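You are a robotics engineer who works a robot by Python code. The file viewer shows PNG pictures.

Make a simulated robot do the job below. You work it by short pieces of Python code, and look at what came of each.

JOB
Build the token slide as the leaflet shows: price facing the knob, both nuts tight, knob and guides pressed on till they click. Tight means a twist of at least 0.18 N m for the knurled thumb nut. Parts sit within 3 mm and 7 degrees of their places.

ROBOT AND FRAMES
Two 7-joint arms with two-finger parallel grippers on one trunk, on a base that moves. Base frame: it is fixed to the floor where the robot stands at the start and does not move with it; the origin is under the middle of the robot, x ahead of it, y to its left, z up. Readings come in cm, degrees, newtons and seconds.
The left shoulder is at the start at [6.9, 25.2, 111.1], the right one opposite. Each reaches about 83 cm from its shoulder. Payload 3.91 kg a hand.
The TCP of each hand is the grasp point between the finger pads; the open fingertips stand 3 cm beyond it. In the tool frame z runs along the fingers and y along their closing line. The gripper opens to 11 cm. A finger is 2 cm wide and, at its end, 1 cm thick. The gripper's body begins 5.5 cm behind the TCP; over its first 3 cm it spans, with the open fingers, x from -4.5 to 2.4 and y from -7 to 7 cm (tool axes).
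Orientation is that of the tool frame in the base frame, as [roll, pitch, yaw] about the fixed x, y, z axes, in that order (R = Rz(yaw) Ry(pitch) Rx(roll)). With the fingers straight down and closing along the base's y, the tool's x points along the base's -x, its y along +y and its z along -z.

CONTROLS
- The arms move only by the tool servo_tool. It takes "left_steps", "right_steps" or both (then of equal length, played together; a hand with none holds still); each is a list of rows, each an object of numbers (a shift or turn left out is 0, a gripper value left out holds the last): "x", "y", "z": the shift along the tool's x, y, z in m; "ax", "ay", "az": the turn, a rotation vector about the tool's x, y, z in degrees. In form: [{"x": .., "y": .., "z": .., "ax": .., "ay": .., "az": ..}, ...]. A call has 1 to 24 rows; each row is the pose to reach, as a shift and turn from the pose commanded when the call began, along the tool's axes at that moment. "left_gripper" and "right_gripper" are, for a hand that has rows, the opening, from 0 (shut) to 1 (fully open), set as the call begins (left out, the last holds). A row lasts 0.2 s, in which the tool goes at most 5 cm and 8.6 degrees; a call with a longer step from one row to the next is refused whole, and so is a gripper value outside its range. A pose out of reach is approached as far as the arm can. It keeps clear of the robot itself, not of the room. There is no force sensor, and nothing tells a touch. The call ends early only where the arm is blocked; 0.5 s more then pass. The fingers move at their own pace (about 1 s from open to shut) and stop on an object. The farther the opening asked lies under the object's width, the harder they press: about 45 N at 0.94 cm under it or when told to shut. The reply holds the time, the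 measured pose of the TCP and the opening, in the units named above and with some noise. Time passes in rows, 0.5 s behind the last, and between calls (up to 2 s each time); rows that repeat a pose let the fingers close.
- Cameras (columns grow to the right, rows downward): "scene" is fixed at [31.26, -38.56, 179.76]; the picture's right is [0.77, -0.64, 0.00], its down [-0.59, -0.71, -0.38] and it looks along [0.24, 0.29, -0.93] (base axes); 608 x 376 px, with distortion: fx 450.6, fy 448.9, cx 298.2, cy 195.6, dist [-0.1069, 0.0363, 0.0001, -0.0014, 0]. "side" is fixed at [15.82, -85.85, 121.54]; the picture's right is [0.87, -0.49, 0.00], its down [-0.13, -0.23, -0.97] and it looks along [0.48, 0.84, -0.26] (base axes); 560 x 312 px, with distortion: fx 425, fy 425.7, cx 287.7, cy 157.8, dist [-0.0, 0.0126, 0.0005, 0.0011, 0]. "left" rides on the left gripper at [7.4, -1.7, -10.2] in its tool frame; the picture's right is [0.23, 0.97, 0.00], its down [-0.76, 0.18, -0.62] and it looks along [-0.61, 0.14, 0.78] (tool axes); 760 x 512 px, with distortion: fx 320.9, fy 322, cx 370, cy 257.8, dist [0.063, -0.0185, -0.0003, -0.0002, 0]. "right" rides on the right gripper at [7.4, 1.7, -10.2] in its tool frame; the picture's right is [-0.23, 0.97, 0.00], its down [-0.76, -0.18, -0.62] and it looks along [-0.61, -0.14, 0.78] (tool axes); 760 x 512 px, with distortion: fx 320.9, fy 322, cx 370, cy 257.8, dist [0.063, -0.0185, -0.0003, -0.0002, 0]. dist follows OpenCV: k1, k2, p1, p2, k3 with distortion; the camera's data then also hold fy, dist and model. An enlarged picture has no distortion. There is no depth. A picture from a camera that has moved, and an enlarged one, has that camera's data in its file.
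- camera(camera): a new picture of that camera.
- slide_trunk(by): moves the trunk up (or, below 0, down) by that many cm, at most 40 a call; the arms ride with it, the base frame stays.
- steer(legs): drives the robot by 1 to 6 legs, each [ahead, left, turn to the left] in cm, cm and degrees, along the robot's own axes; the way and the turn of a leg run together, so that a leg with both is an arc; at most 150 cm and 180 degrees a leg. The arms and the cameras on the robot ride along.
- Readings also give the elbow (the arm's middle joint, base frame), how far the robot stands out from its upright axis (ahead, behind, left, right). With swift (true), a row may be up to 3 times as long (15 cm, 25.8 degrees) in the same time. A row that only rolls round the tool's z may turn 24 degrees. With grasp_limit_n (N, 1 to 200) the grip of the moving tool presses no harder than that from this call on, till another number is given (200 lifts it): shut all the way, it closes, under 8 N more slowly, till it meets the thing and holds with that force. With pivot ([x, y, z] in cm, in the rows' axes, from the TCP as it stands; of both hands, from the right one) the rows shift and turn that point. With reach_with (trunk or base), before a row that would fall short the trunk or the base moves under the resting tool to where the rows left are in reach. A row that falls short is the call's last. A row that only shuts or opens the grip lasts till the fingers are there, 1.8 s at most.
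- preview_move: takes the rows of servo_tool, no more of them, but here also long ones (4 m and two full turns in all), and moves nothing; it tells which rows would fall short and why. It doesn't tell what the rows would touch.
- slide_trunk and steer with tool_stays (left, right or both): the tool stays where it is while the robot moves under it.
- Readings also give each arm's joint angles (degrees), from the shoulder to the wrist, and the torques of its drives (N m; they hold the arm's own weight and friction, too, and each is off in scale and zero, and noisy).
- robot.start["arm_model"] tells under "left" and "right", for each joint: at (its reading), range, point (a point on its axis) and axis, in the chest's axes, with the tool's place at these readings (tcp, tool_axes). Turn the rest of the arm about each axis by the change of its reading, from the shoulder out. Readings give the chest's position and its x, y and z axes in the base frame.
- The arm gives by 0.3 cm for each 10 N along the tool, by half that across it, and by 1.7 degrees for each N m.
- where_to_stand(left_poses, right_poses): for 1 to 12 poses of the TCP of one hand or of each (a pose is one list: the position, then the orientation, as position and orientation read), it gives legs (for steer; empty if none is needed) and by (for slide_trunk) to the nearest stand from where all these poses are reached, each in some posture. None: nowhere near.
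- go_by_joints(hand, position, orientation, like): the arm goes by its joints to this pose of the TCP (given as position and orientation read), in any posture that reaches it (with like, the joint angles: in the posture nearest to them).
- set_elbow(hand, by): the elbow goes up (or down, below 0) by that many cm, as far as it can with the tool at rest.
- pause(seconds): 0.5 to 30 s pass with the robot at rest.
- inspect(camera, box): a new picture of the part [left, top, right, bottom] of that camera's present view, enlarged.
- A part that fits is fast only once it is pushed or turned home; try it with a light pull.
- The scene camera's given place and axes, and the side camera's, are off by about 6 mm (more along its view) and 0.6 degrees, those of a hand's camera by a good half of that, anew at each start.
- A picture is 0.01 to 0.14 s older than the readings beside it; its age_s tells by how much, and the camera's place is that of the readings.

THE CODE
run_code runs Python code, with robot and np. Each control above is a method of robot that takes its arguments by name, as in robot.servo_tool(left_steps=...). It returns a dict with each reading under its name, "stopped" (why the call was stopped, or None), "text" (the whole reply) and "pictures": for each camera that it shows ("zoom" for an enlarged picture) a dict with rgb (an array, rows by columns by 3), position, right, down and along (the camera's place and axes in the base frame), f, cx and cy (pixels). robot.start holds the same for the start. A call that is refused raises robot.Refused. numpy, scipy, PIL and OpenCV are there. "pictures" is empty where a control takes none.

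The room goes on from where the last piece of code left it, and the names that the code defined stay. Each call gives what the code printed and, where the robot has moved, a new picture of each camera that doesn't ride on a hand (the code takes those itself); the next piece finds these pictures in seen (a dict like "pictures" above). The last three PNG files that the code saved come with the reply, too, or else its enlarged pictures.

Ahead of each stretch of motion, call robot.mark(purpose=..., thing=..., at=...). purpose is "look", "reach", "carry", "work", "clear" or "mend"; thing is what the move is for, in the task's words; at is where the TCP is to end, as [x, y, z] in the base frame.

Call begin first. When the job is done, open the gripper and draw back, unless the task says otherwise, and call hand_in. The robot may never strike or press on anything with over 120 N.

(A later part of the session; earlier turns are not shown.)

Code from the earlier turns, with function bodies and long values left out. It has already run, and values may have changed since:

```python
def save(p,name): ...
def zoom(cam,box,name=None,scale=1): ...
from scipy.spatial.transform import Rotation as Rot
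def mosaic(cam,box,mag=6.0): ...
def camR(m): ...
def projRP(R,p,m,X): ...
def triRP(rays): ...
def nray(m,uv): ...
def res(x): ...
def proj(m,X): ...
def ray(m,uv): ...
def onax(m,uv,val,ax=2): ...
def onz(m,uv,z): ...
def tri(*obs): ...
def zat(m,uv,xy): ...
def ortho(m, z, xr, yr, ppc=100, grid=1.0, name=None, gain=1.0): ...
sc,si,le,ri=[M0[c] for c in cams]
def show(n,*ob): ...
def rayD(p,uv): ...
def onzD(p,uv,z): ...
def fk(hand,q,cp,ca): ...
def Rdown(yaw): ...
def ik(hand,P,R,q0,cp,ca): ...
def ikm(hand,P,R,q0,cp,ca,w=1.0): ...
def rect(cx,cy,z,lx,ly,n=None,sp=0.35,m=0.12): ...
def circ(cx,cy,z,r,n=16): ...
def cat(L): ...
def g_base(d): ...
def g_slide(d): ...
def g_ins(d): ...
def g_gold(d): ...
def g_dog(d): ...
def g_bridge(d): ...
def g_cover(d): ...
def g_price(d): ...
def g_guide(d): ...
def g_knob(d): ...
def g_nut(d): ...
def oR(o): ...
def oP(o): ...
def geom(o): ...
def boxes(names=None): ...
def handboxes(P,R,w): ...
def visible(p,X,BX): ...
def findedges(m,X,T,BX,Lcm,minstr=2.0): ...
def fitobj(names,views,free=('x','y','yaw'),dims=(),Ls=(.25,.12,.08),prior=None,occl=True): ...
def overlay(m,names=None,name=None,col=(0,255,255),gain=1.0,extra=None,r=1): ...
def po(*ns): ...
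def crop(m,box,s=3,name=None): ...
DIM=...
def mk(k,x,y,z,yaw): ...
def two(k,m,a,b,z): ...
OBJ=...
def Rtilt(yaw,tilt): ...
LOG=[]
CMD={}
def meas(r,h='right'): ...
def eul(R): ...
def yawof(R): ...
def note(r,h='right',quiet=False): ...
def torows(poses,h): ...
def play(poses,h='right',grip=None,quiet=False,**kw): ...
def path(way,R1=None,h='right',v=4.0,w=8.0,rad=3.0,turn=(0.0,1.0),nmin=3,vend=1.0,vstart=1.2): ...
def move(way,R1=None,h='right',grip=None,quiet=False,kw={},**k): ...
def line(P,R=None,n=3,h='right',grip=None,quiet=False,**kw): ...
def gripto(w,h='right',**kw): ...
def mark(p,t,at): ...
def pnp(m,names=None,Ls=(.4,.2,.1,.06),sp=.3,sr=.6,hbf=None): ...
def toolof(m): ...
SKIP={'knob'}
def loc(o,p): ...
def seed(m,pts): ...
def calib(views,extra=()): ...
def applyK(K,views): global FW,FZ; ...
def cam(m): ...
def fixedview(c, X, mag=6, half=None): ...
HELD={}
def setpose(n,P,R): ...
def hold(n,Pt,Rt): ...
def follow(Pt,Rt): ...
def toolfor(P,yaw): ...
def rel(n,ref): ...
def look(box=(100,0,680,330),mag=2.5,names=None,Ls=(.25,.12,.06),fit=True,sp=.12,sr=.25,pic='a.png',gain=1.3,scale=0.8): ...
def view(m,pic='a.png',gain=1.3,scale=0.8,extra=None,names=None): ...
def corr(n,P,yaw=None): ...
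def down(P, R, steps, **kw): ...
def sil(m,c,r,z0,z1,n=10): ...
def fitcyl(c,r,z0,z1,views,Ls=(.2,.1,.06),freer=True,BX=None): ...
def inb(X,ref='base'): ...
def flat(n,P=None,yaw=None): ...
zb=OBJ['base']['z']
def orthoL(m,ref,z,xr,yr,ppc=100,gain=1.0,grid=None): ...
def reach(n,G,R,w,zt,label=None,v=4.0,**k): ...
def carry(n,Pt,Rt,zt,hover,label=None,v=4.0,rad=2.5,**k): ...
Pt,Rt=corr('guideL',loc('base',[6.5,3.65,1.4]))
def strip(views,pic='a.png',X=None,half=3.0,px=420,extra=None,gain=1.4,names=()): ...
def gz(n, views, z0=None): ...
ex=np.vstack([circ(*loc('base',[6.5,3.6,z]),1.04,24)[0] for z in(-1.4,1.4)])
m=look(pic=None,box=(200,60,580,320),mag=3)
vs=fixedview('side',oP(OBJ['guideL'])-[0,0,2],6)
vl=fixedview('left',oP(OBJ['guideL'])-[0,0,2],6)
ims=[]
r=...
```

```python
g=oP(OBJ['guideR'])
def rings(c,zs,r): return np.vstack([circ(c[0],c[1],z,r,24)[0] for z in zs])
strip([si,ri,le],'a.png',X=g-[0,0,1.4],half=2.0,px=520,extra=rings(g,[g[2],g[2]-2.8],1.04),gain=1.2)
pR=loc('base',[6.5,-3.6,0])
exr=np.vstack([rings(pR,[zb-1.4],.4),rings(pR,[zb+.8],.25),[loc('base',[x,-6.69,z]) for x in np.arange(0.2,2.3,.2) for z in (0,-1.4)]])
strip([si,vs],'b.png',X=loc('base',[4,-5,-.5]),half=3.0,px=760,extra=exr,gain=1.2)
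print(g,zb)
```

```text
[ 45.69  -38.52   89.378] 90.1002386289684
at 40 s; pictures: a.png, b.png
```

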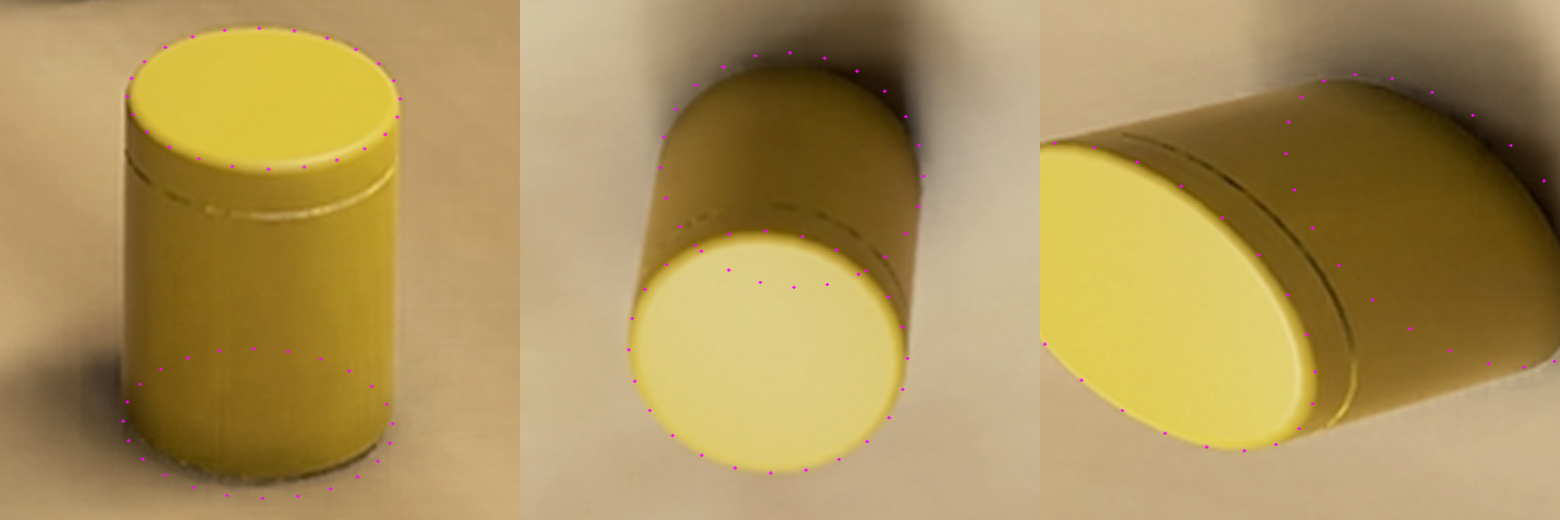

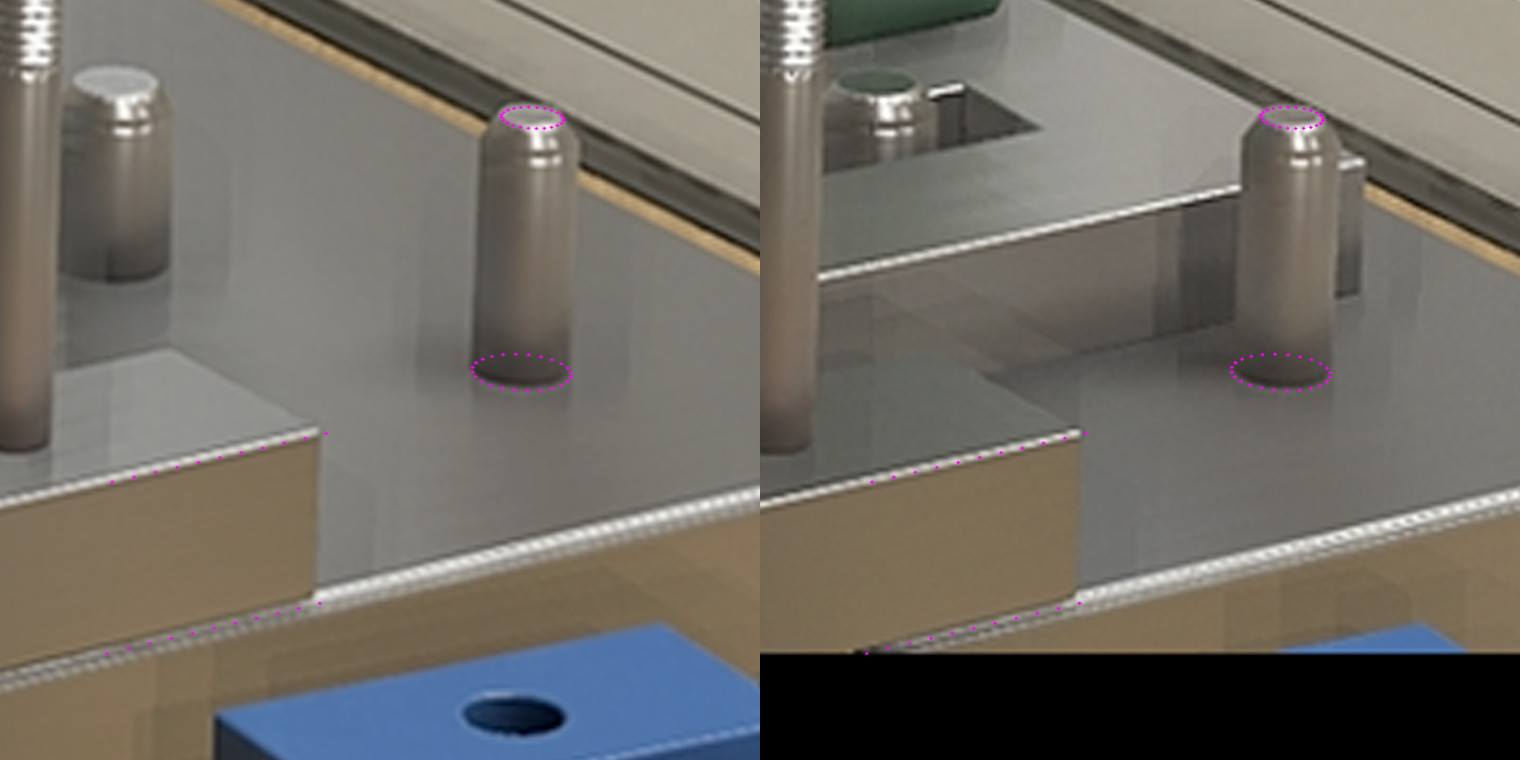

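```python
def jac(rd):
    q=np.array(rd['right_joint angles']); p0,R0_,_=fk('right',q,rd['chest position'],rd['chest axes']); J=[]
    for i in range(7):
        d=np.zeros(7); d[i]=.01; p,R_,_=fk('right',q+d,rd['chest position'],rd['chest axes'])
        J.append(np.r_[(p-p0)/100,Rot.from_matrix(R_@R0_.T).as_rotvec()]/np.radians(.01))
    return np.array(J)
L=[l for l in LOG if 27<l[0]['t']<41]
free=np.mean([l[0]['right_joint torques'] for l in L if abs(l[0]['right_position'][2]-l[1]['right'][0][2])<.2],0); print(free)
for rd,c in L:
    dz=rd['right_position'][2]-c['right'][0][2]
    if dz>.2:
        J=jac(rd); dt=np.array(rd['right_joint torques'])-free; W=np.linalg.lstsq(J,dt,rcond=None)[0]
        print(round(dz,2),'Fz by j1,j3',(dt/J[:,2])[[0,2]].round(1),'wrench',W.round(1),'chest',rd['chest position'],rd['chest axes'][0])
print(J[:,2])
```

```text
[20.361 -0.661  8.176 -1.153 -0.06   0.077  0.049]
0.64 Fz by j1,j3 [-12.9 -13.8] wrench [  3.    0.2 -13.6  -0.2   0.2  -0. ] chest [13.94, 10.29, 112.19] [0.8762, -0.0021, -0.482]
1.31 Fz by j1,j3 [-23.8 -24.5] wrench [ -0.6  -0.  -25.1   0.1  -0.7  -0. ] chest [13.98, 10.37, 112.17] [0.8767, -0.0023, -0.4811]
0.27 Fz by j1,j3 [-5.7 -7. ] wrench [-3.3 -1.5 -6.   0.2 -0.6 -0.1] chest [14.06, 10.32, 112.19] [0.8755, -0.0019, -0.4832]
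0.26 Fz by j1,j3 [-4.5 -4.8] wrench [-3.9 -1.5 -4.1  0.3 -0.5 -0. ] chest [14.06, 10.33, 112.21] [0.8756, -0.002, -0.483]
2.07 Fz by j1,j3 [-36.2 -37.3] wrench [  6.5   3.6 -38.9  -0.4   0.2  -0. ] chest [13.58, 10.22, 112.23] [0.8774, -0.0025, -0.4797]
[ 0.514  0.005  0.328 -0.052 -0.002 -0.001 -0.   ]
at 40 s; pictures: none, as the robot has not moved
```

```python
ims=[]
r=play([(Pt+[0,0,s],Rt) for s in (-.1,-.6,-1.1,-1.3,-1.3,-.7,-.2)])
r=gripto(2.6); ims.append(fixedview('side',oP(OBJ['guideL'])-[0,0,2],6))
r=gripto(0,grasp_limit_n=2); ims.append(fixedview('side',oP(OBJ['guideL'])-[0,0,2],6))
r=play([(Pt+[0,0,s],Rt) for s in (-.05,.1,.25)]); ims.append(fixedview('side',oP(OBJ['guideL'])-[0,0,2],6))
strip(ims,X=loc('base',[6.5,3.6,1]),extra=ex,half=1.8)
```

```text
t41.7 P[ 66.78 -12.39  92.94] rpy[-180.0, 0.2, -179.9] w1.98 q[129, 37, -104, 86, -81, 83, -133] tq[19.65, -0.34, 8.09, -0.42, 0.1, 0.18, 0.05] dP[-0.06  0.11 -0.07] dR[ 0.  -0.2  0.1]
t42.3 P[ 66.57 -12.55  93.01] rpy[-180.0, 0.2, -179.9] w2.56 q[129, 37, -104, 86, -81, 83, -133] tq[20.03, -1.43, 8.26, -1.12, 0.15, -0.07, 0.06] dP[-0.27 -0.05 -0.  ] dR[ 0.  -0.2  0.1]
t43.1 P[ 66.78 -12.34  92.92] rpy[179.9, 0.2, -179.8] w2.04 q[129, 37, -104, 86, -81, 83, -133] tq[19.92, -0.65, 7.95, -1.07, -0.06, 0.07, 0.05] dP[-0.06  0.16 -0.09] dR[ 0.1 -0.2  0.2]
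t43.9 P[ 66.8  -12.3   92.97] rpy[179.8, -0.1, -179.9] w2.06 q[129, 37, -104, 86, -81, 83, -133] tq[24.53, 0.0, 10.53, -2.12, -0.41, 0.24, 0.05] dP[-0.04  0.2  -0.49] dR[0.2 0.1 0.1]
at 44 s; pictures: scene, side, a.png
```

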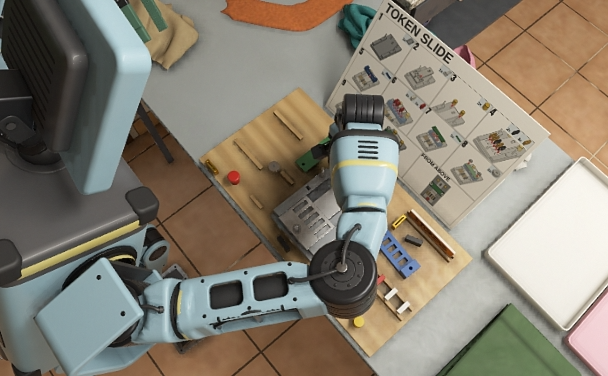

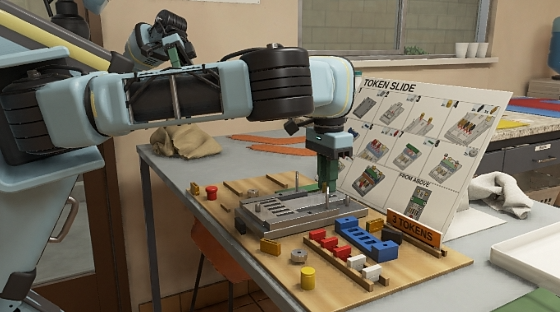

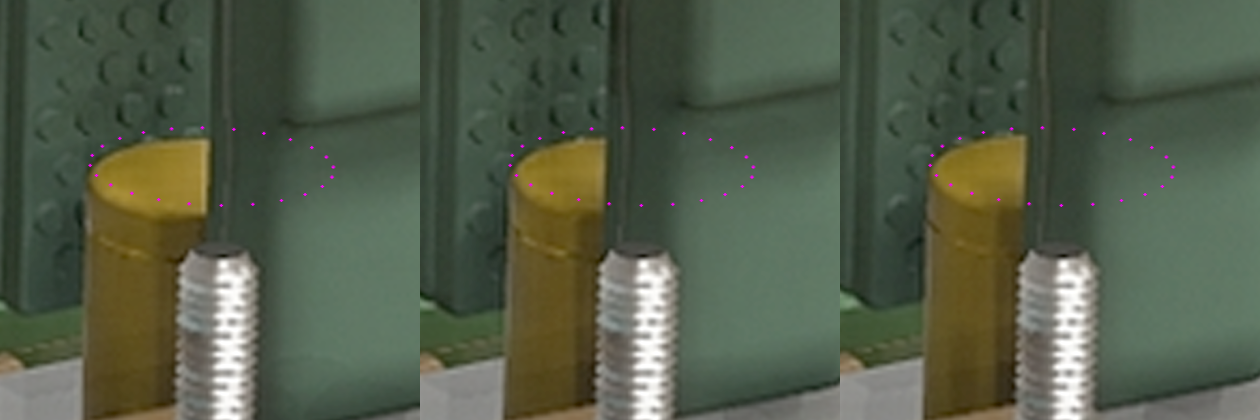

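```python
flat('guideL',loc('base',[6.5,3.6,1.32]))
mark('clear','guide',Pt+[0,0,4])
r=play([(Pt+[0,0,-.15],Rt)],grip=3.6,grasp_limit_n=200,quiet=True)
def precheck(n,cams=('side','scene'),mag=6,pic='b.png',free=('x','y','yaw')):
    X=oP(OBJ[n]); o0=dict(OBJ[n]); vs=[fixedview(c,X,mag) for c in cams]
    q=fitobj([n],vs,free,Ls=(.3,.12,.08)); print('precheck',n,q,'moved',(oP(OBJ[n])-X).round(2),round(OBJ[n]['yaw']-o0['yaw'],1))
    ok=np.linalg.norm(oP(OBJ[n])-X)<.1 and q[1]<.9 and q[0]>15
    OBJ[n].update(o0)
    if pic: strip(vs,pic,X=X,half=3,px=260,names=[n],gain=1.1)
    return ok
ok=precheck('guideR',free=('x','y'))
if ok:
    G=oP(OBJ['guideR'])+[0,0,1.72]
    r=reach('guideR',G,Rdown(165),None,99.5,'guide',rad=2.5)
    r=gripto(0)
    m=look(pic=None,names=['nutR','gold2','dog5','dog4','dog3'],box=(200,60,580,320),mag=3)
    print(fitobj(['guideR'],[m],('x','y'))); po('guideR'); view(m,scale=.5)
```

```text
precheck guideR (58, 0.59) moved [ 0.01 -0.02  0.  ] 0.0
t48.1 P[ 45.87 -38.35  91.07] rpy[-180.0, 0.0, 164.9] w3.58 q[130, 94, -102, 118, -91, 89, -140] tq[7.76, -3.06, 8.07, 0.29, 0.04, -0.12, 0.03] dP[ 0.18  0.17 -0.03] dR[-0.   0.  -0.1]
t48.6 P[ 45.87 -38.35  91.08] rpy[-180.0, 0.0, 164.9] w1.97 q[130, 94, -102, 118, -91, 89, -140] tq[7.74, -2.7, 8.01, 0.54, 0.15, -0.06, 0.06] dP[ 0.18  0.17 -0.02] dR[-0.   0.  -0.1]
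pnp 48 0.23 sd [0.043 0.063 0.053 0.208 0.226 0.24 ]
 tool by camera [ 45.88 -38.29  91.07] - meas [ 0.01  0.06 -0.01] - cmd [ 0.19  0.23 -0.02] rot-cmd [-0.01  0.03 -0.07]
(17, 0.4)
guideR {'x': 45.714, 'y': -38.278, 'z': 89.378, 'yaw': 0.19}
at 49 s; pictures: scene, side, b.png, a.png
```

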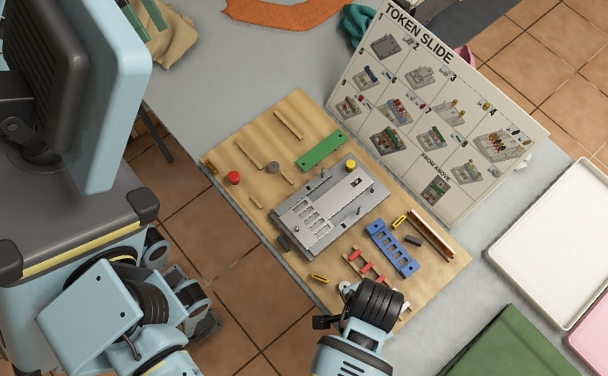

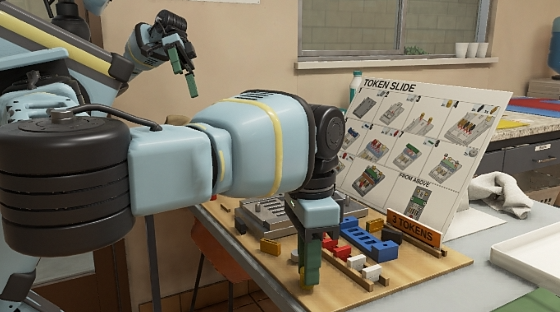

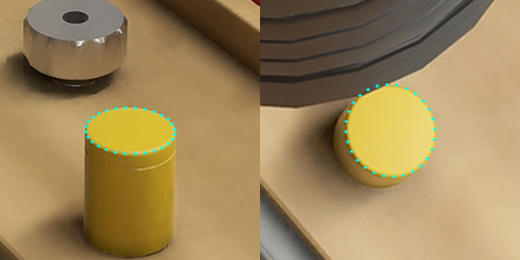

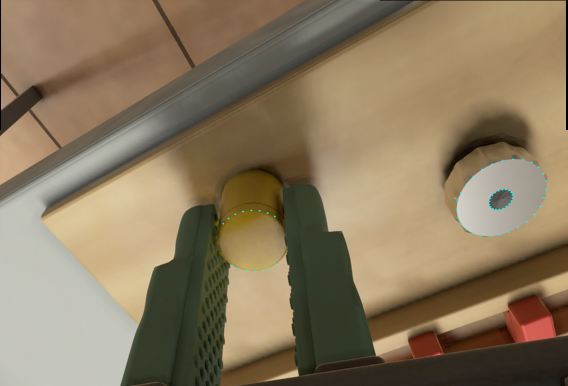

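```python
hold('guideR',*toolof(m))
sv=mosaic('scene',[265,145,400,265]); b0=dict(OBJ['base'])
print(fitobj(['base'],[sv],('x','y','yaw'),Ls=(.12,.06))); po('base'); print(b0)
print(fitobj(['slide'],[sv],('x','y','yaw'),Ls=(.12,.06)),rel('slide','base'))
print(fitobj(['guideL'],[sv],('x','y'),Ls=(.12,.06)),rel('guideL','base'))
OBJ['base'].update(b0)
PINR=[6.5,-3.6]
Rt=Rdown(180); Pt=loc('base',[*PINR,1.33])-Rt@HELD['p']
r=carry('guideR',Pt,Rt,100.5,2.55,'guide')
m=look(pic=None)
vs=fixedview('side',oP(OBJ['guideR'])-[0,0,2],6)
print('by hand',rel('guideR','base'))
z=OBJ['guideR']['z']
print(fitobj(['guideR'],[m],('x','y')),rel('guideR','base'))
o=fitcyl(oP(OBJ['guideR']),1.04,z-2.5,z-1.5,[vs],Ls=(.12,.06),freer=False); print('guide low',inb(o[0]),o[1:])
pR=loc('base',[*PINR,0]); exr=np.vstack([rings(pR,[zb-1.36],.4),rings(pR,[z-2.68],1.04)])
strip([m,vs],X=pR+[0,0,1],extra=exr,half=3,px=500)
```

```text
held guideR [ 0.17 -0.03  1.7 ] [ 0.01 -0.03 15.26]
(160, 0.4)
base {'x': 60.418, 'y': -16.088, 'z': 90.1, 'yaw': 0.354}
{'k': 'base', 'x': 60.40978799712061, 'y': -16.10657461988492, 'z': 90.1002386289684, 'yaw': 0.4239393539295835}
(252, 0.69) (array([-8.071, -0.019, -0.195]), array([ 0.  ,  0.  , -0.25]))
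(30, 0.17) (array([6.499, 3.627, 1.32 ]), array([0.  , 0.  , 0.12]))
t51.5 P[ 67.21 -19.57  95.61] rpy[-180.0, 0.0, 179.8] w1.97 q[127, 45, -96, 84, -84, 90, -141] tq[19.04, -0.77, 8.23, -0.53, 0.04, -0.14, 0.05] dP[ 0.11  0.06 -0.07] dR[-0.   0.  -0.2]
pnp 382 0.68 sd [0.013 0.008 0.006 0.043 0.019 0.009]
 tool by camera [ 67.14 -19.57  95.76] - meas [-0.07  0.    0.15] - cmd [0.04 0.06 0.08] rot-cmd [-0.04  0.03 -0.19]
by hand (array([ 6.535, -3.538,  3.964]), array([-0.02,  0.02, 14.65]))
(16, 0.64) (array([ 6.542, -3.554,  3.964]), array([-0.02,  0.02, 14.65]))
guide low [ 6.59  -3.492] ([12], 0.14, array([0.179, 0.234]))
at 51 s; pictures: scene, side, a.png
```

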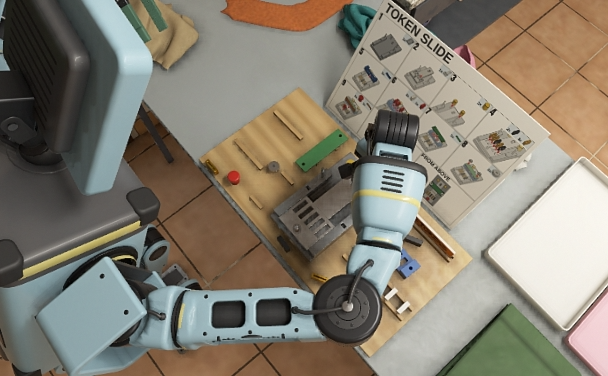

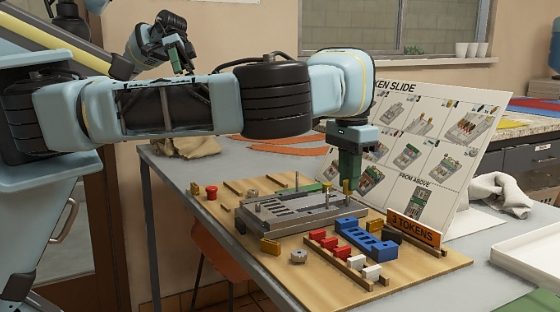

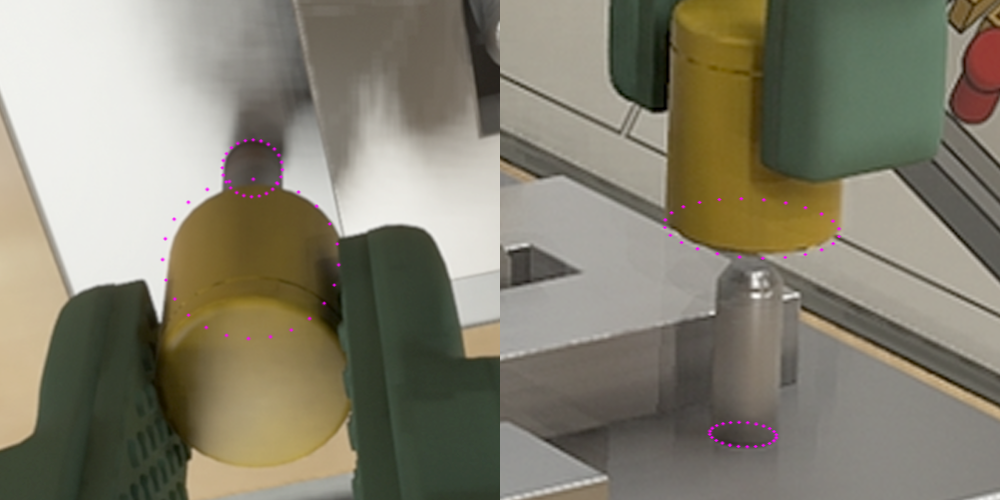

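```python
hold('guideR',*toolof(m))
Pt,Rt=corr('guideR',loc('base',[6.5,-3.64,1.30]))
r=down(Pt,Rt,[2.45,2.0,1.55,1.1,0.6])
if r['right_position'][2]-CMD['right'][0][2]<0.25:
    mark('work','guide',Pt)
    r=down(Pt,Rt,[.2,-.2,-.6,-1.0,-1.25])
vs=fixedview('side',loc('base',[6.5,-3.6,0]),6)
exr=rings(pR,[zb-1.36,zb+1.33],1.04)
m=look(pic=None,box=(200,60,580,320),mag=3); print(rel('guideR','base'))
strip([m,vs],X=pR,extra=exr,half=2.2,px=500)
```

```text
held guideR [ 0.16 -0.05  1.7 ] [ 0.01 -0.03 15.26]
t52.8 P[ 67.19 -19.54  94.13] rpy[179.9, 0.2, 179.6] w1.97 q[125, 45, -96, 84, -85, 89, -141] tq[12.96, -2.03, 4.52, 0.17, 0.36, -0.3, 0.04] dP[0.13 0.17 0.52] dR[ 0.1 -0.2 -0.4]
pnp 154 0.57 sd [0.028 0.016 0.013 0.099 0.06  0.034]
 tool by camera [ 67.08 -19.63  94.29] - meas [-0.11 -0.09  0.16] - cmd [0.02 0.08 0.68] rot-cmd [ 0.34 -0.44 -0.21]
(array([ 6.494, -3.607,  2.492]), array([ 0.22, -0.54, 14.63]))
at 53 s; pictures: scene, side, a.png
```

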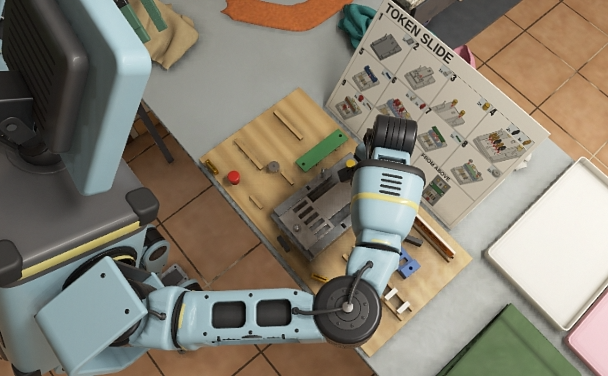

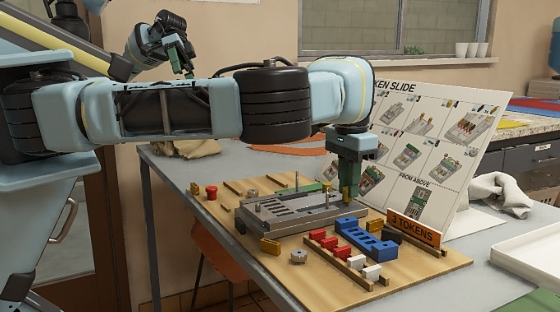

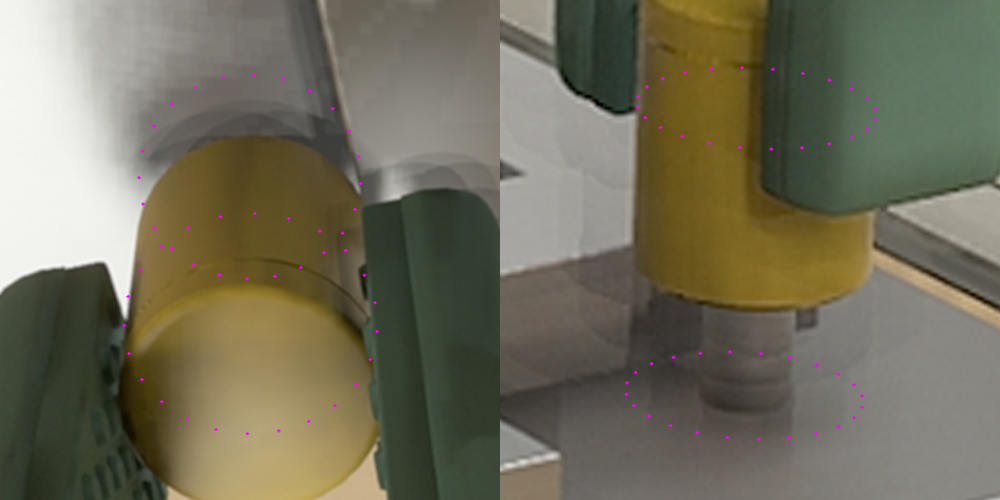

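```python
mark('mend','guide',Pt)
dy=np.array([0,-.17,0])
r=play([(Pt+[0,0,1.05],Rt),(Pt+dy*.6+[0,0,1.35],Rt),(Pt+dy+[0,0,1.3],Rt),(Pt+dy+[0,0,1.0],Rt),(Pt+dy+[0,0,.7],Rt)])
vs=fixedview('side',loc('base',[6.5,-3.6,0]),6)
m=look(pic=None,box=(200,60,580,320),mag=3); print(rel('guideR','base'))
strip([m,vs],X=pR,extra=exr,half=2.2,px=400)
```

```text
t54.1 P[ 67.13 -19.72  93.72] rpy[179.6, 0.0, 179.8] w1.97 q[125, 45, -96, 84, -86, 88, -141] tq[18.38, 0.55, 7.11, -0.93, -0.54, 0.18, 0.03] dP[0.07 0.16 0.01] dR[ 0.4 -0.  -0.2]
pnp 152 0.63 sd [0.028 0.017 0.014 0.104 0.062 0.035]
 tool by camera [ 67.07 -19.72  93.89] - meas [-0.06  0.    0.17] - cmd [0.01 0.17 0.18] rot-cmd [ 0.45 -0.25 -0.13]
(array([ 6.478, -3.693,  2.091]), array([ 0.37, -0.38, 14.7 ]))
at 54 s; pictures: scene, side, a.png
```

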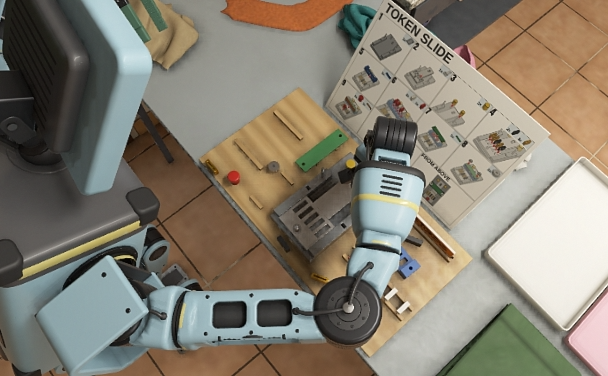

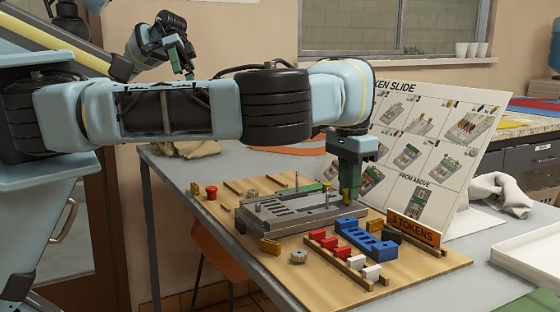

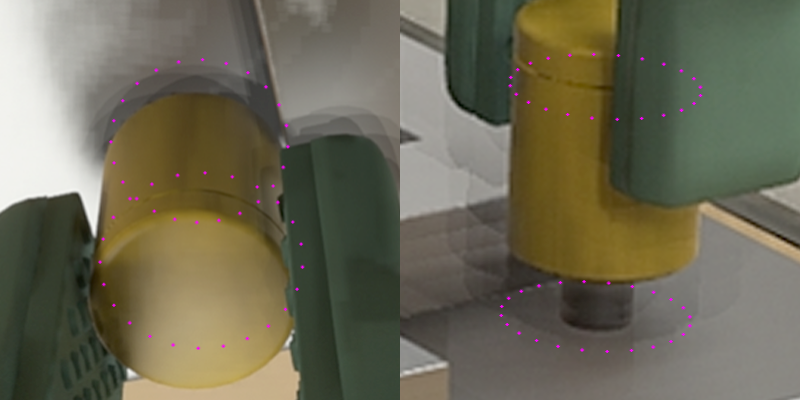

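```python
mark('work','guide',Pt)
ims=[]
r=down(Pt,Rt,[.45,.1,-.35,-.8,-1.25,-1.25]); ims.append(fixedview('side',loc('base',[6.5,-3.6,0]),6))
r=down(Pt,Rt,[-.6,-.1],quiet=True)
r=gripto(2.6); ims.append(fixedview('side',loc('base',[6.5,-3.6,0]),6))
r=gripto(0,grasp_limit_n=2)
r=down(Pt,Rt,[.1,.3]); ims.append(fixedview('side',loc('base',[6.5,-3.6,0]),6))
strip(ims,X=pR,extra=exr,half=2.2,px=450)
```

```text
t55.4 P[ 67.02 -19.58  93.02] rpy[-179.9, 0.3, 179.6] w1.97 q[124, 45, -96, 84, -86, 88, -141] tq[8.14, -0.91, 0.33, 0.52, 0.23, -0.22, 0.05] dP[-0.04  0.13  1.26] dR[-0.1 -0.3 -0.4]
t56.7 P[ 66.89 -19.7   93.05] rpy[-179.9, 0.2, -179.8] w2.55 q[125, 46, -98, 85, -86, 87, -141] tq[19.2, -1.2, 8.42, -0.49, 0.2, -0.02, 0.02] dP[-0.17  0.01  0.14] dR[-0.1 -0.2  0.2]
t57.5 P[ 67.02 -19.63  93.05] rpy[-179.9, 0.2, -179.8] w2.04 q[125, 45, -98, 85, -86, 87, -141] tq[19.69, -1.9, 8.52, -0.32, 0.02, -0.2, 0.08] dP[-0.04  0.08  0.14] dR[-0.1 -0.2  0.2]
t58.0 P[ 67.03 -19.64  93.05] rpy[-179.9, 0.0, -179.8] w2.08 q[125, 45, -98, 85, -86, 87, -141] tq[22.6, -0.33, 10.19, -1.2, -0.39, -0.14, 0.03] dP[-0.03  0.07 -0.26] dR[-0.1 -0.   0.2]
at 58 s; pictures: scene, side, a.png
```

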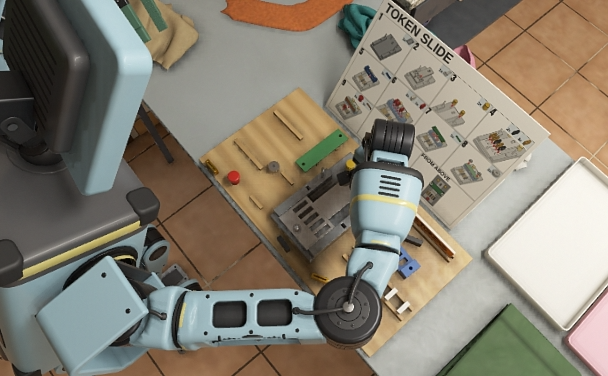

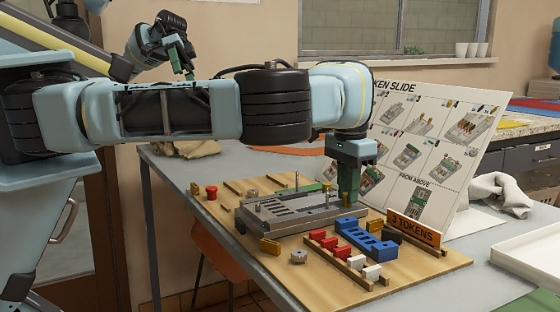

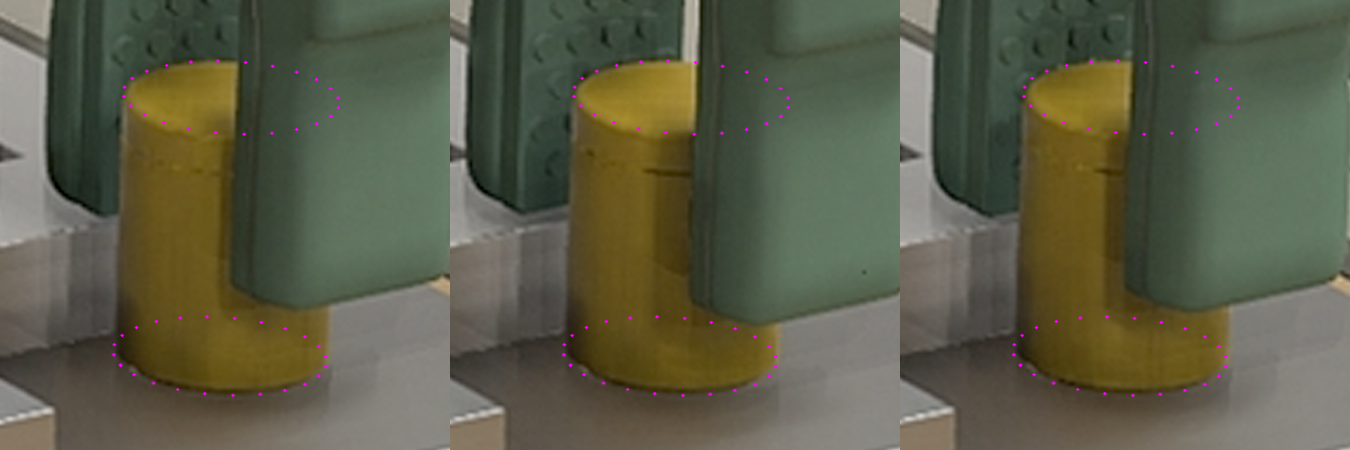

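```python
HELD.clear(); flat('guideR',loc('base',[6.5,-3.6,1.33]),0)
mark('clear','guide',Pt+[0,0,4])
r=play([(Pt+[0,0,0],Rt)],grip=2.7,grasp_limit_n=200,quiet=True)
def pick(n,yaw,depth,w,zt,label,off=(0,0),names=None,force=None,rad=2.0,turn=(0.05,.9),box=(200,40,580,320),mag=3,**k):
    G=oP(OBJ[n])+[off[0],off[1],3-depth]
    r=reach(n,G,Rdown(yaw),w,zt,label,rad=rad,turn=turn,**k)
    if r['stopped']: return None
    r=gripto(0,**({'grasp_limit_n':force} if force else {}))
    HELD.clear(); m=look(pic=None,box=box,mag=mag,names=names or [a for a in OBJ if a not in SKIP and a!=n])
    o0=dict(OBJ[n]); Pc,Rc=toolof(m)
    # the pads centre the part
    d=(Pc-oP(OBJ[n]))@Rc[:,1]; OBJ[n]['x']+=float(d*Rc[0,1]); OBJ[n]['y']+=float(d*Rc[1,1])
    print(fitobj([n],[m],('x','y','yaw'),Ls=(.2,.1,.06))); po(n); hold(n,Pc,Rc)
    return m
ok=precheck('gold3',cams=('side','left'))
if ok:
    m=pick('gold3',182.76,1.1,None,96.5,'gold insert'); view(m,scale=.6)
```

```text
precheck gold3 (102, 0.77) moved [ 0.02 -0.01  0.  ] 0.2
t60.5 P[ 66.92 -28.5   90.78] rpy[-179.8, 0.0, -177.5] w2.67 q[122, 53, -98, 80, -87, 85, -156] tq[18.95, -0.83, 8.43, 0.32, 0.03, -0.05, 0.09] dP[ 0.19  0.04 -0.02] dR[-0.2  -0.01 -0.26]
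t61.0 P[ 66.81 -28.62  90.78] rpy[-179.8, 0.0, -177.5] w0.89 q[122, 53, -98, 80, -87, 86, -156] tq[18.06, -0.64, 8.11, 0.23, 0.09, -0.11, 0.1] dP[ 0.08 -0.08 -0.02] dR[-0.2  -0.01 -0.26]
pnp 158 0.75 sd [0.034 0.047 0.024 0.132 0.19  0.11 ]
 tool by camera [ 66.87 -28.43  90.89] - meas [0.06 0.19 0.11] - cmd [0.14 0.11 0.09] rot-cmd [-0.71  0.14 -0.21]
(21, 0.46)
gold3 {'x': 66.773, 'y': -28.51, 'z': 88.897, 'yaw': 2.454}
held gold3 [ 0.09 -0.05  1.99] [ 0.71 -0.18 -0.09]
at 61 s; pictures: scene, side, b.png, a.png
```

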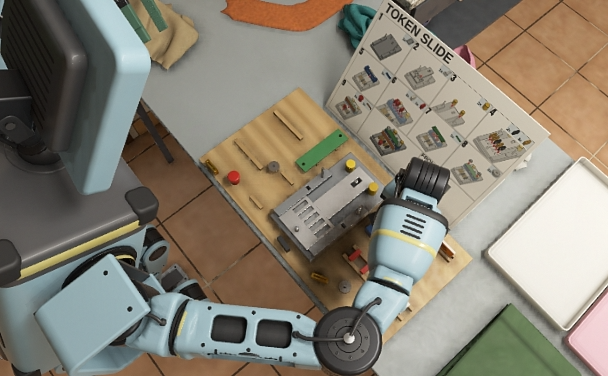

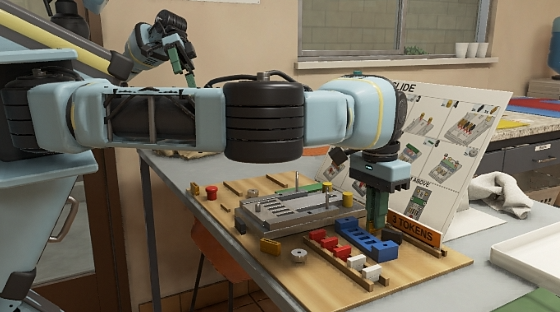

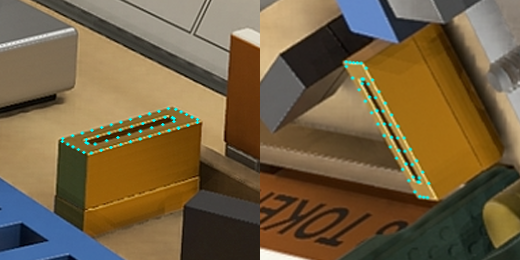

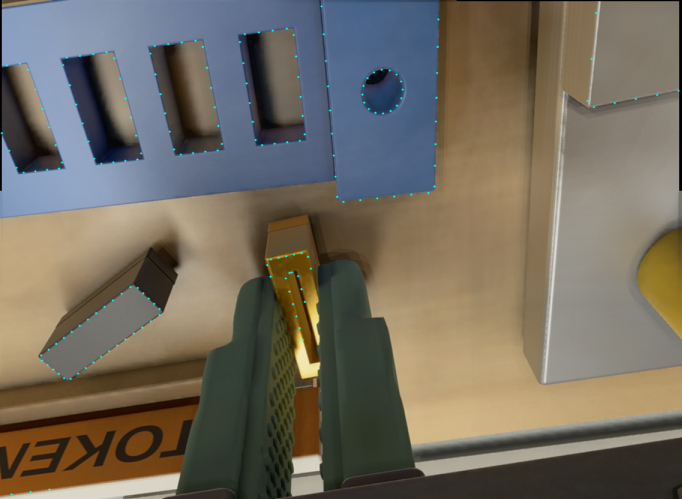

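```python
_look=look
def look(**k):
    k.setdefault('sr',.08); k.setdefault('sp',.08); return _look(**k)
def square(snap=True):
    R=HELD['R']; a=np.degrees(np.arctan2(R[1,0],R[0,0]))
    if snap: a=round(a/90)*90
    HELD['R']=Rot.from_euler('z',a,degrees=True).as_matrix()@np.diag([1.,-1,-1])
def toolat(P,yaw):
    Rt=Rdown(yaw); return np.array(P)-Rt@HELD['p'],Rt
def lowrect(n,h):
    d=DIM[OBJ[n]['k']]; X=rect(0,0,-h,d['l'],d['w'],(8,3),m=0)[0]; return X@oR(OBJ[n]).T+oP(OBJ[n])
def hoverlook(n,ref,cams=('side',),half=3.0,h=None,box=(200,20,580,320),mag=3.5,px=520):
    m=look(pic=None,box=box,mag=mag); vs=[fixedview(c,oP(OBJ[n])-[0,0,1],6) for c in cams]
    print('by hand',rel(n,ref))
    q=fitobj([n],[m]+vs[:1],('x','y','z','yaw'),Ls=(.12,.06),prior=dict(x=.05,y=.05,z=.02,yaw=.15)); print(q,rel(n,ref))
    strip([m]+vs,X=oP(OBJ[n])-[0,0,1.3],half=half,px=px,names=[n,ref],extra=lowrect(n,h) if h else None,gain=1.3)
    HELD['p']=toolof(m)[1].T@(oP(OBJ[n])-toolof(m)[0])
    return m
square(); 
print(fitobj(['slide'],[mosaic('scene',[280,170,380,235])],('x','y','yaw'),Ls=(.12,.06)),rel('slide','base'))
TGT=loc('slide',[0,3.6,1.5]); Pt,Rt=toolat(TGT,180+OBJ['slide']['yaw'])
r=carry('gold3',Pt,Rt,100.2,1.4,'gold insert')
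m=hoverlook('gold3','slide',h=1.6)
```

```text
(218, 0.66) (array([-8.073,  0.006, -0.195]), array([ 0.  ,  0.  , -0.28]))
t63.6 P[ 52.26 -12.41  95.  ] rpy[179.7, 0.2, -179.9] w0.89 q[128, 53, -96, 121, -84, 88, -112] tq[14.81, -0.95, 7.9, -0.46, 0.0, -0.15, 0.05] dP[-0.16  0.1   0.2 ] dR[ 0.3  -0.2  -0.05]
pnp 231 0.45 sd [0.01  0.008 0.009 0.036 0.023 0.014]
 tool by camera [ 52.21 -12.5   94.96] - meas [-0.05 -0.09 -0.04] - cmd [-0.21  0.01  0.16] rot-cmd [ 0.28 -0.19  0.02]
by hand (array([-0.203,  3.621,  3.058]), array([ 0.28, -0.19,  0.02]))
(40, 0.45) (array([-0.19 ,  3.631,  3.014]), array([ 0.28, -0.19,  0.02]))
at 64 s; pictures: scene, side, a.png
```

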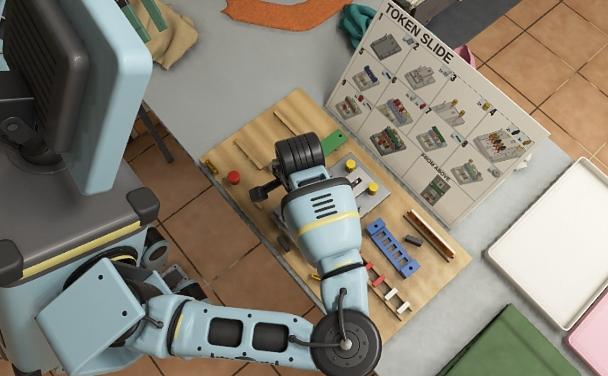

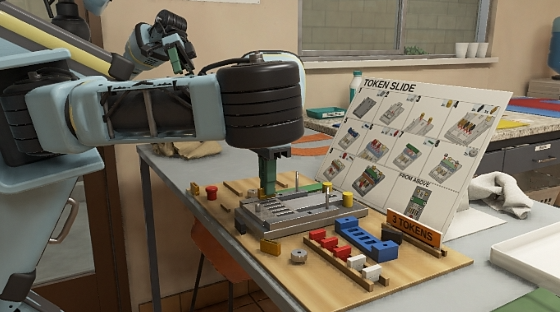

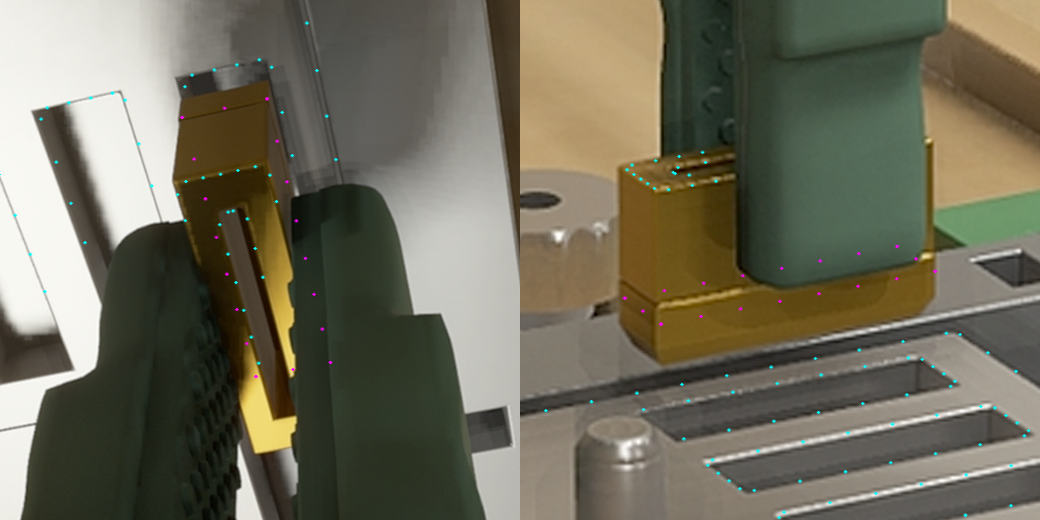

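```python
def insert(n,ref,tgt,steps,bias=(0,0),cams=('side',),box=(200,20,580,320),half=3.0,h=None):
    Pt,Rt=corr(n,loc(ref,tgt),OBJ[ref]['yaw']); Pt=Pt+[bias[0],bias[1],0]
    r=down(Pt,Rt,steps)
    m=look(pic=None,box=box,mag=3.5); print('by hand',rel(n,ref))
    vs=[fixedview(c,oP(OBJ[n])-[0,0,1],6) for c in cams]
    strip([m]+vs,X=oP(OBJ[n])-[0,0,.8],half=half,px=400,names=[n,ref],gain=1.3)
    return Pt,Rt,m
Pt,Rt,m=insert('gold3','slide',[0,3.6,1.5],[1.35,1.0,.65,.3,0,-.15],bias=(.02,0))
```

```text
t65.1 P[ 52.6  -12.54  93.23] rpy[179.7, -0.1, 180.0] w0.89 q[128, 53, -98, 121, -86, 86, -113] tq[15.41, -0.43, 8.06, -1.51, -0.73, -0.1, 0.04] dP[-0.03  0.    0.1 ] dR[ 0.3   0.1  -0.13]
pnp 200 0.54 sd [0.015 0.009 0.014 0.061 0.026 0.017]
 tool by camera [ 52.49 -12.62  93.3 ] - meas [-0.11 -0.08  0.07] - cmd [-0.14 -0.08  0.17] rot-cmd [ 0.32 -0.11  0.08]
by hand (array([0.084, 3.512, 1.36 ]), array([ 0.32, -0.11,  0.07]))
at 65 s; pictures: scene, side, a.png
```

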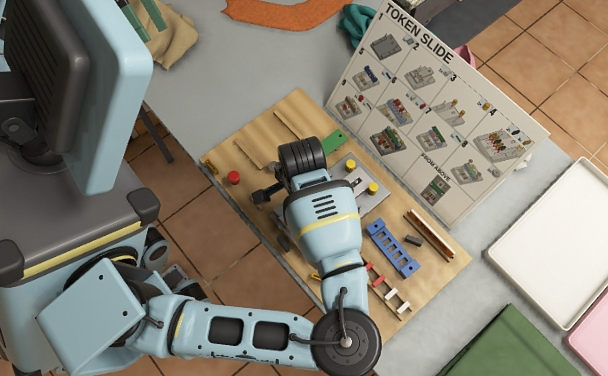

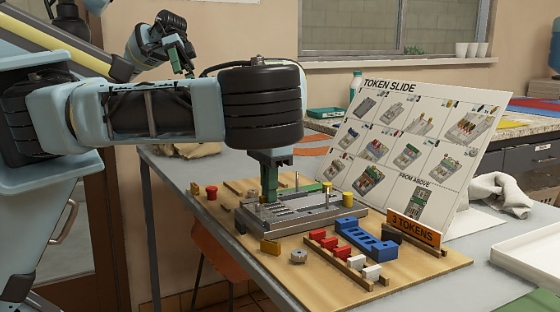

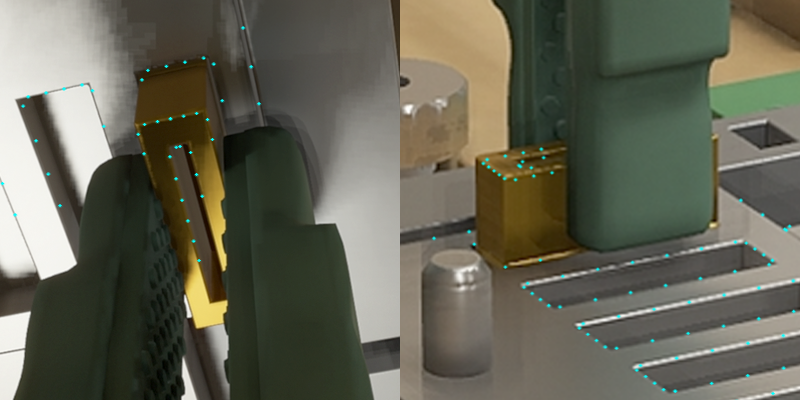

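```python
def release(n,w,ref,tgt,label):
    mark('clear',label,CMD['right'][0]); r=gripto(w,quiet=True); HELD.clear(); flat(n,loc(ref,tgt),OBJ[ref]['yaw'])
release('gold3',2.0,'slide',[0,3.6,1.45],'gold insert')
ok=precheck('black2',cams=('side','left'),pic=None)
if ok:
    m=pick('black2',116.3,1.1,None,99.5,'black insert'); square()
    sv=mosaic('scene',[280,170,380,235]); print(fitobj(['slide'],[sv],('x','y','yaw'),Ls=(.12,.06)),rel('slide','base'))
    vs=fixedview('side',oP(OBJ['gold3'])); print(fitobj(['gold3'],[sv,vs],('x','y','z','yaw'),Ls=(.12,.06)),rel('gold3','slide'))
    view(m,scale=.5)
```

```text
precheck black2 (37, 0.44) moved [ 0.   -0.01  0.  ] -0.1
t68.5 P[ 66.37 -33.53  90.95] rpy[179.9, -0.1, 116.3] w1.98 q[124, 56, -100, 77, -86, 85, -97] tq[17.66, -1.7, 8.42, -0.57, 0.07, -0.08, 0.05] dP[0.07 0.1  0.14] dR[ 0.13 -0.05 -0.  ]
t69.0 P[ 66.39 -33.51  90.99] rpy[179.8, -0.1, 116.3] w0.88 q[124, 56, -100, 77, -86, 85, -97] tq[17.54, -0.93, 7.71, -0.2, 0.12, -0.03, 0.06] dP[0.09 0.12 0.18] dR[ 0.18 -0.13 -0.  ]
pnp 162 0.42 sd [0.034 0.014 0.012 0.07  0.115 0.06 ]
 tool by camera [ 66.46 -33.51  91.09] - meas [0.07 0.   0.1 ] - cmd [0.16 0.12 0.28] rot-cmd [ 0.11 -0.02 -0.05]
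(12, 0.09)
black2 {'x': 66.439, 'y': -33.534, 'z': 88.907, 'yaw': 116.495}
held black2 [-0.02 -0.03  2.18] [   0.06    0.1  -179.75]
(208, 0.71) (array([-8.054,  0.003, -0.195]), array([ 0.  ,  0.  , -0.28]))
(111, 0.5) (array([0.062, 3.583, 1.358]), array([0.  , 0.  , 0.08]))
at 69 s; pictures: scene, side, a.png
```

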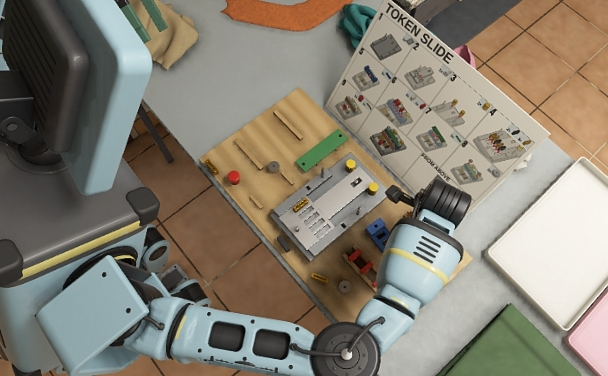

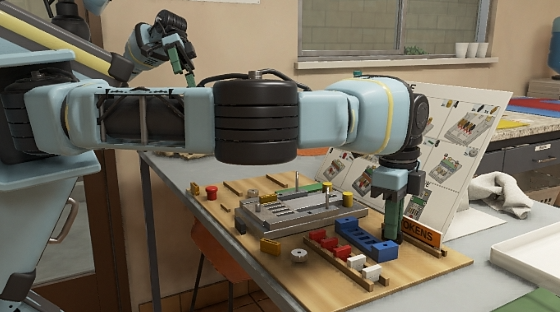

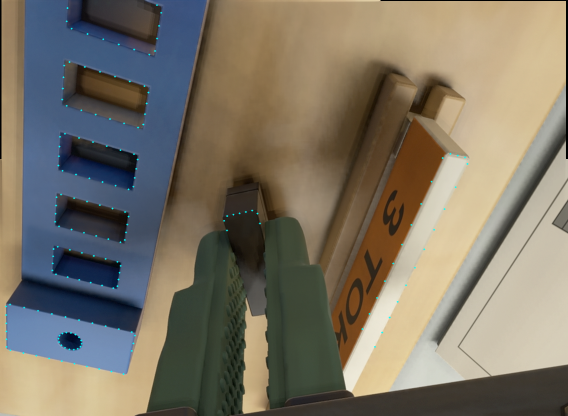

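```python
ZI=1.38
Pt,Rt=toolat(loc('slide',[0,-3.6,ZI]),180+OBJ['slide']['yaw'])
r=carry('black2',Pt+[.08,0,0],Rt,100.2,1.3,'black insert',turn=(.1,.85))
m=hoverlook('black2','slide',h=1.4,px=450)
```

```text
t71.8 P[ 52.47 -19.59  94.68] rpy[179.8, 0.0, -179.8] w0.88 q[128, 64, -96, 120, -85, 90, -124] tq[14.1, -1.3, 7.95, 0.19, 0.12, -0.05, 0.09] dP[ 0.04  0.14 -0.08] dR[0.2  0.   0.05]
pnp 324 0.8 sd [0.012 0.008 0.009 0.042 0.026 0.022]
 tool by camera [ 52.56 -19.58  94.93] - meas [0.09 0.01 0.25] - cmd [0.14 0.15 0.17] rot-cmd [0.1  0.26 0.1 ]
by hand (array([ 0.206, -3.442,  2.845]), array([  -0.1 ,   -0.26, -179.9 ]))
(24, 0.47) (array([ 0.291, -3.471,  2.791]), array([  -0.1 ,   -0.26, -179.9 ]))
at 72 s; pictures: scene, side, a.png
```

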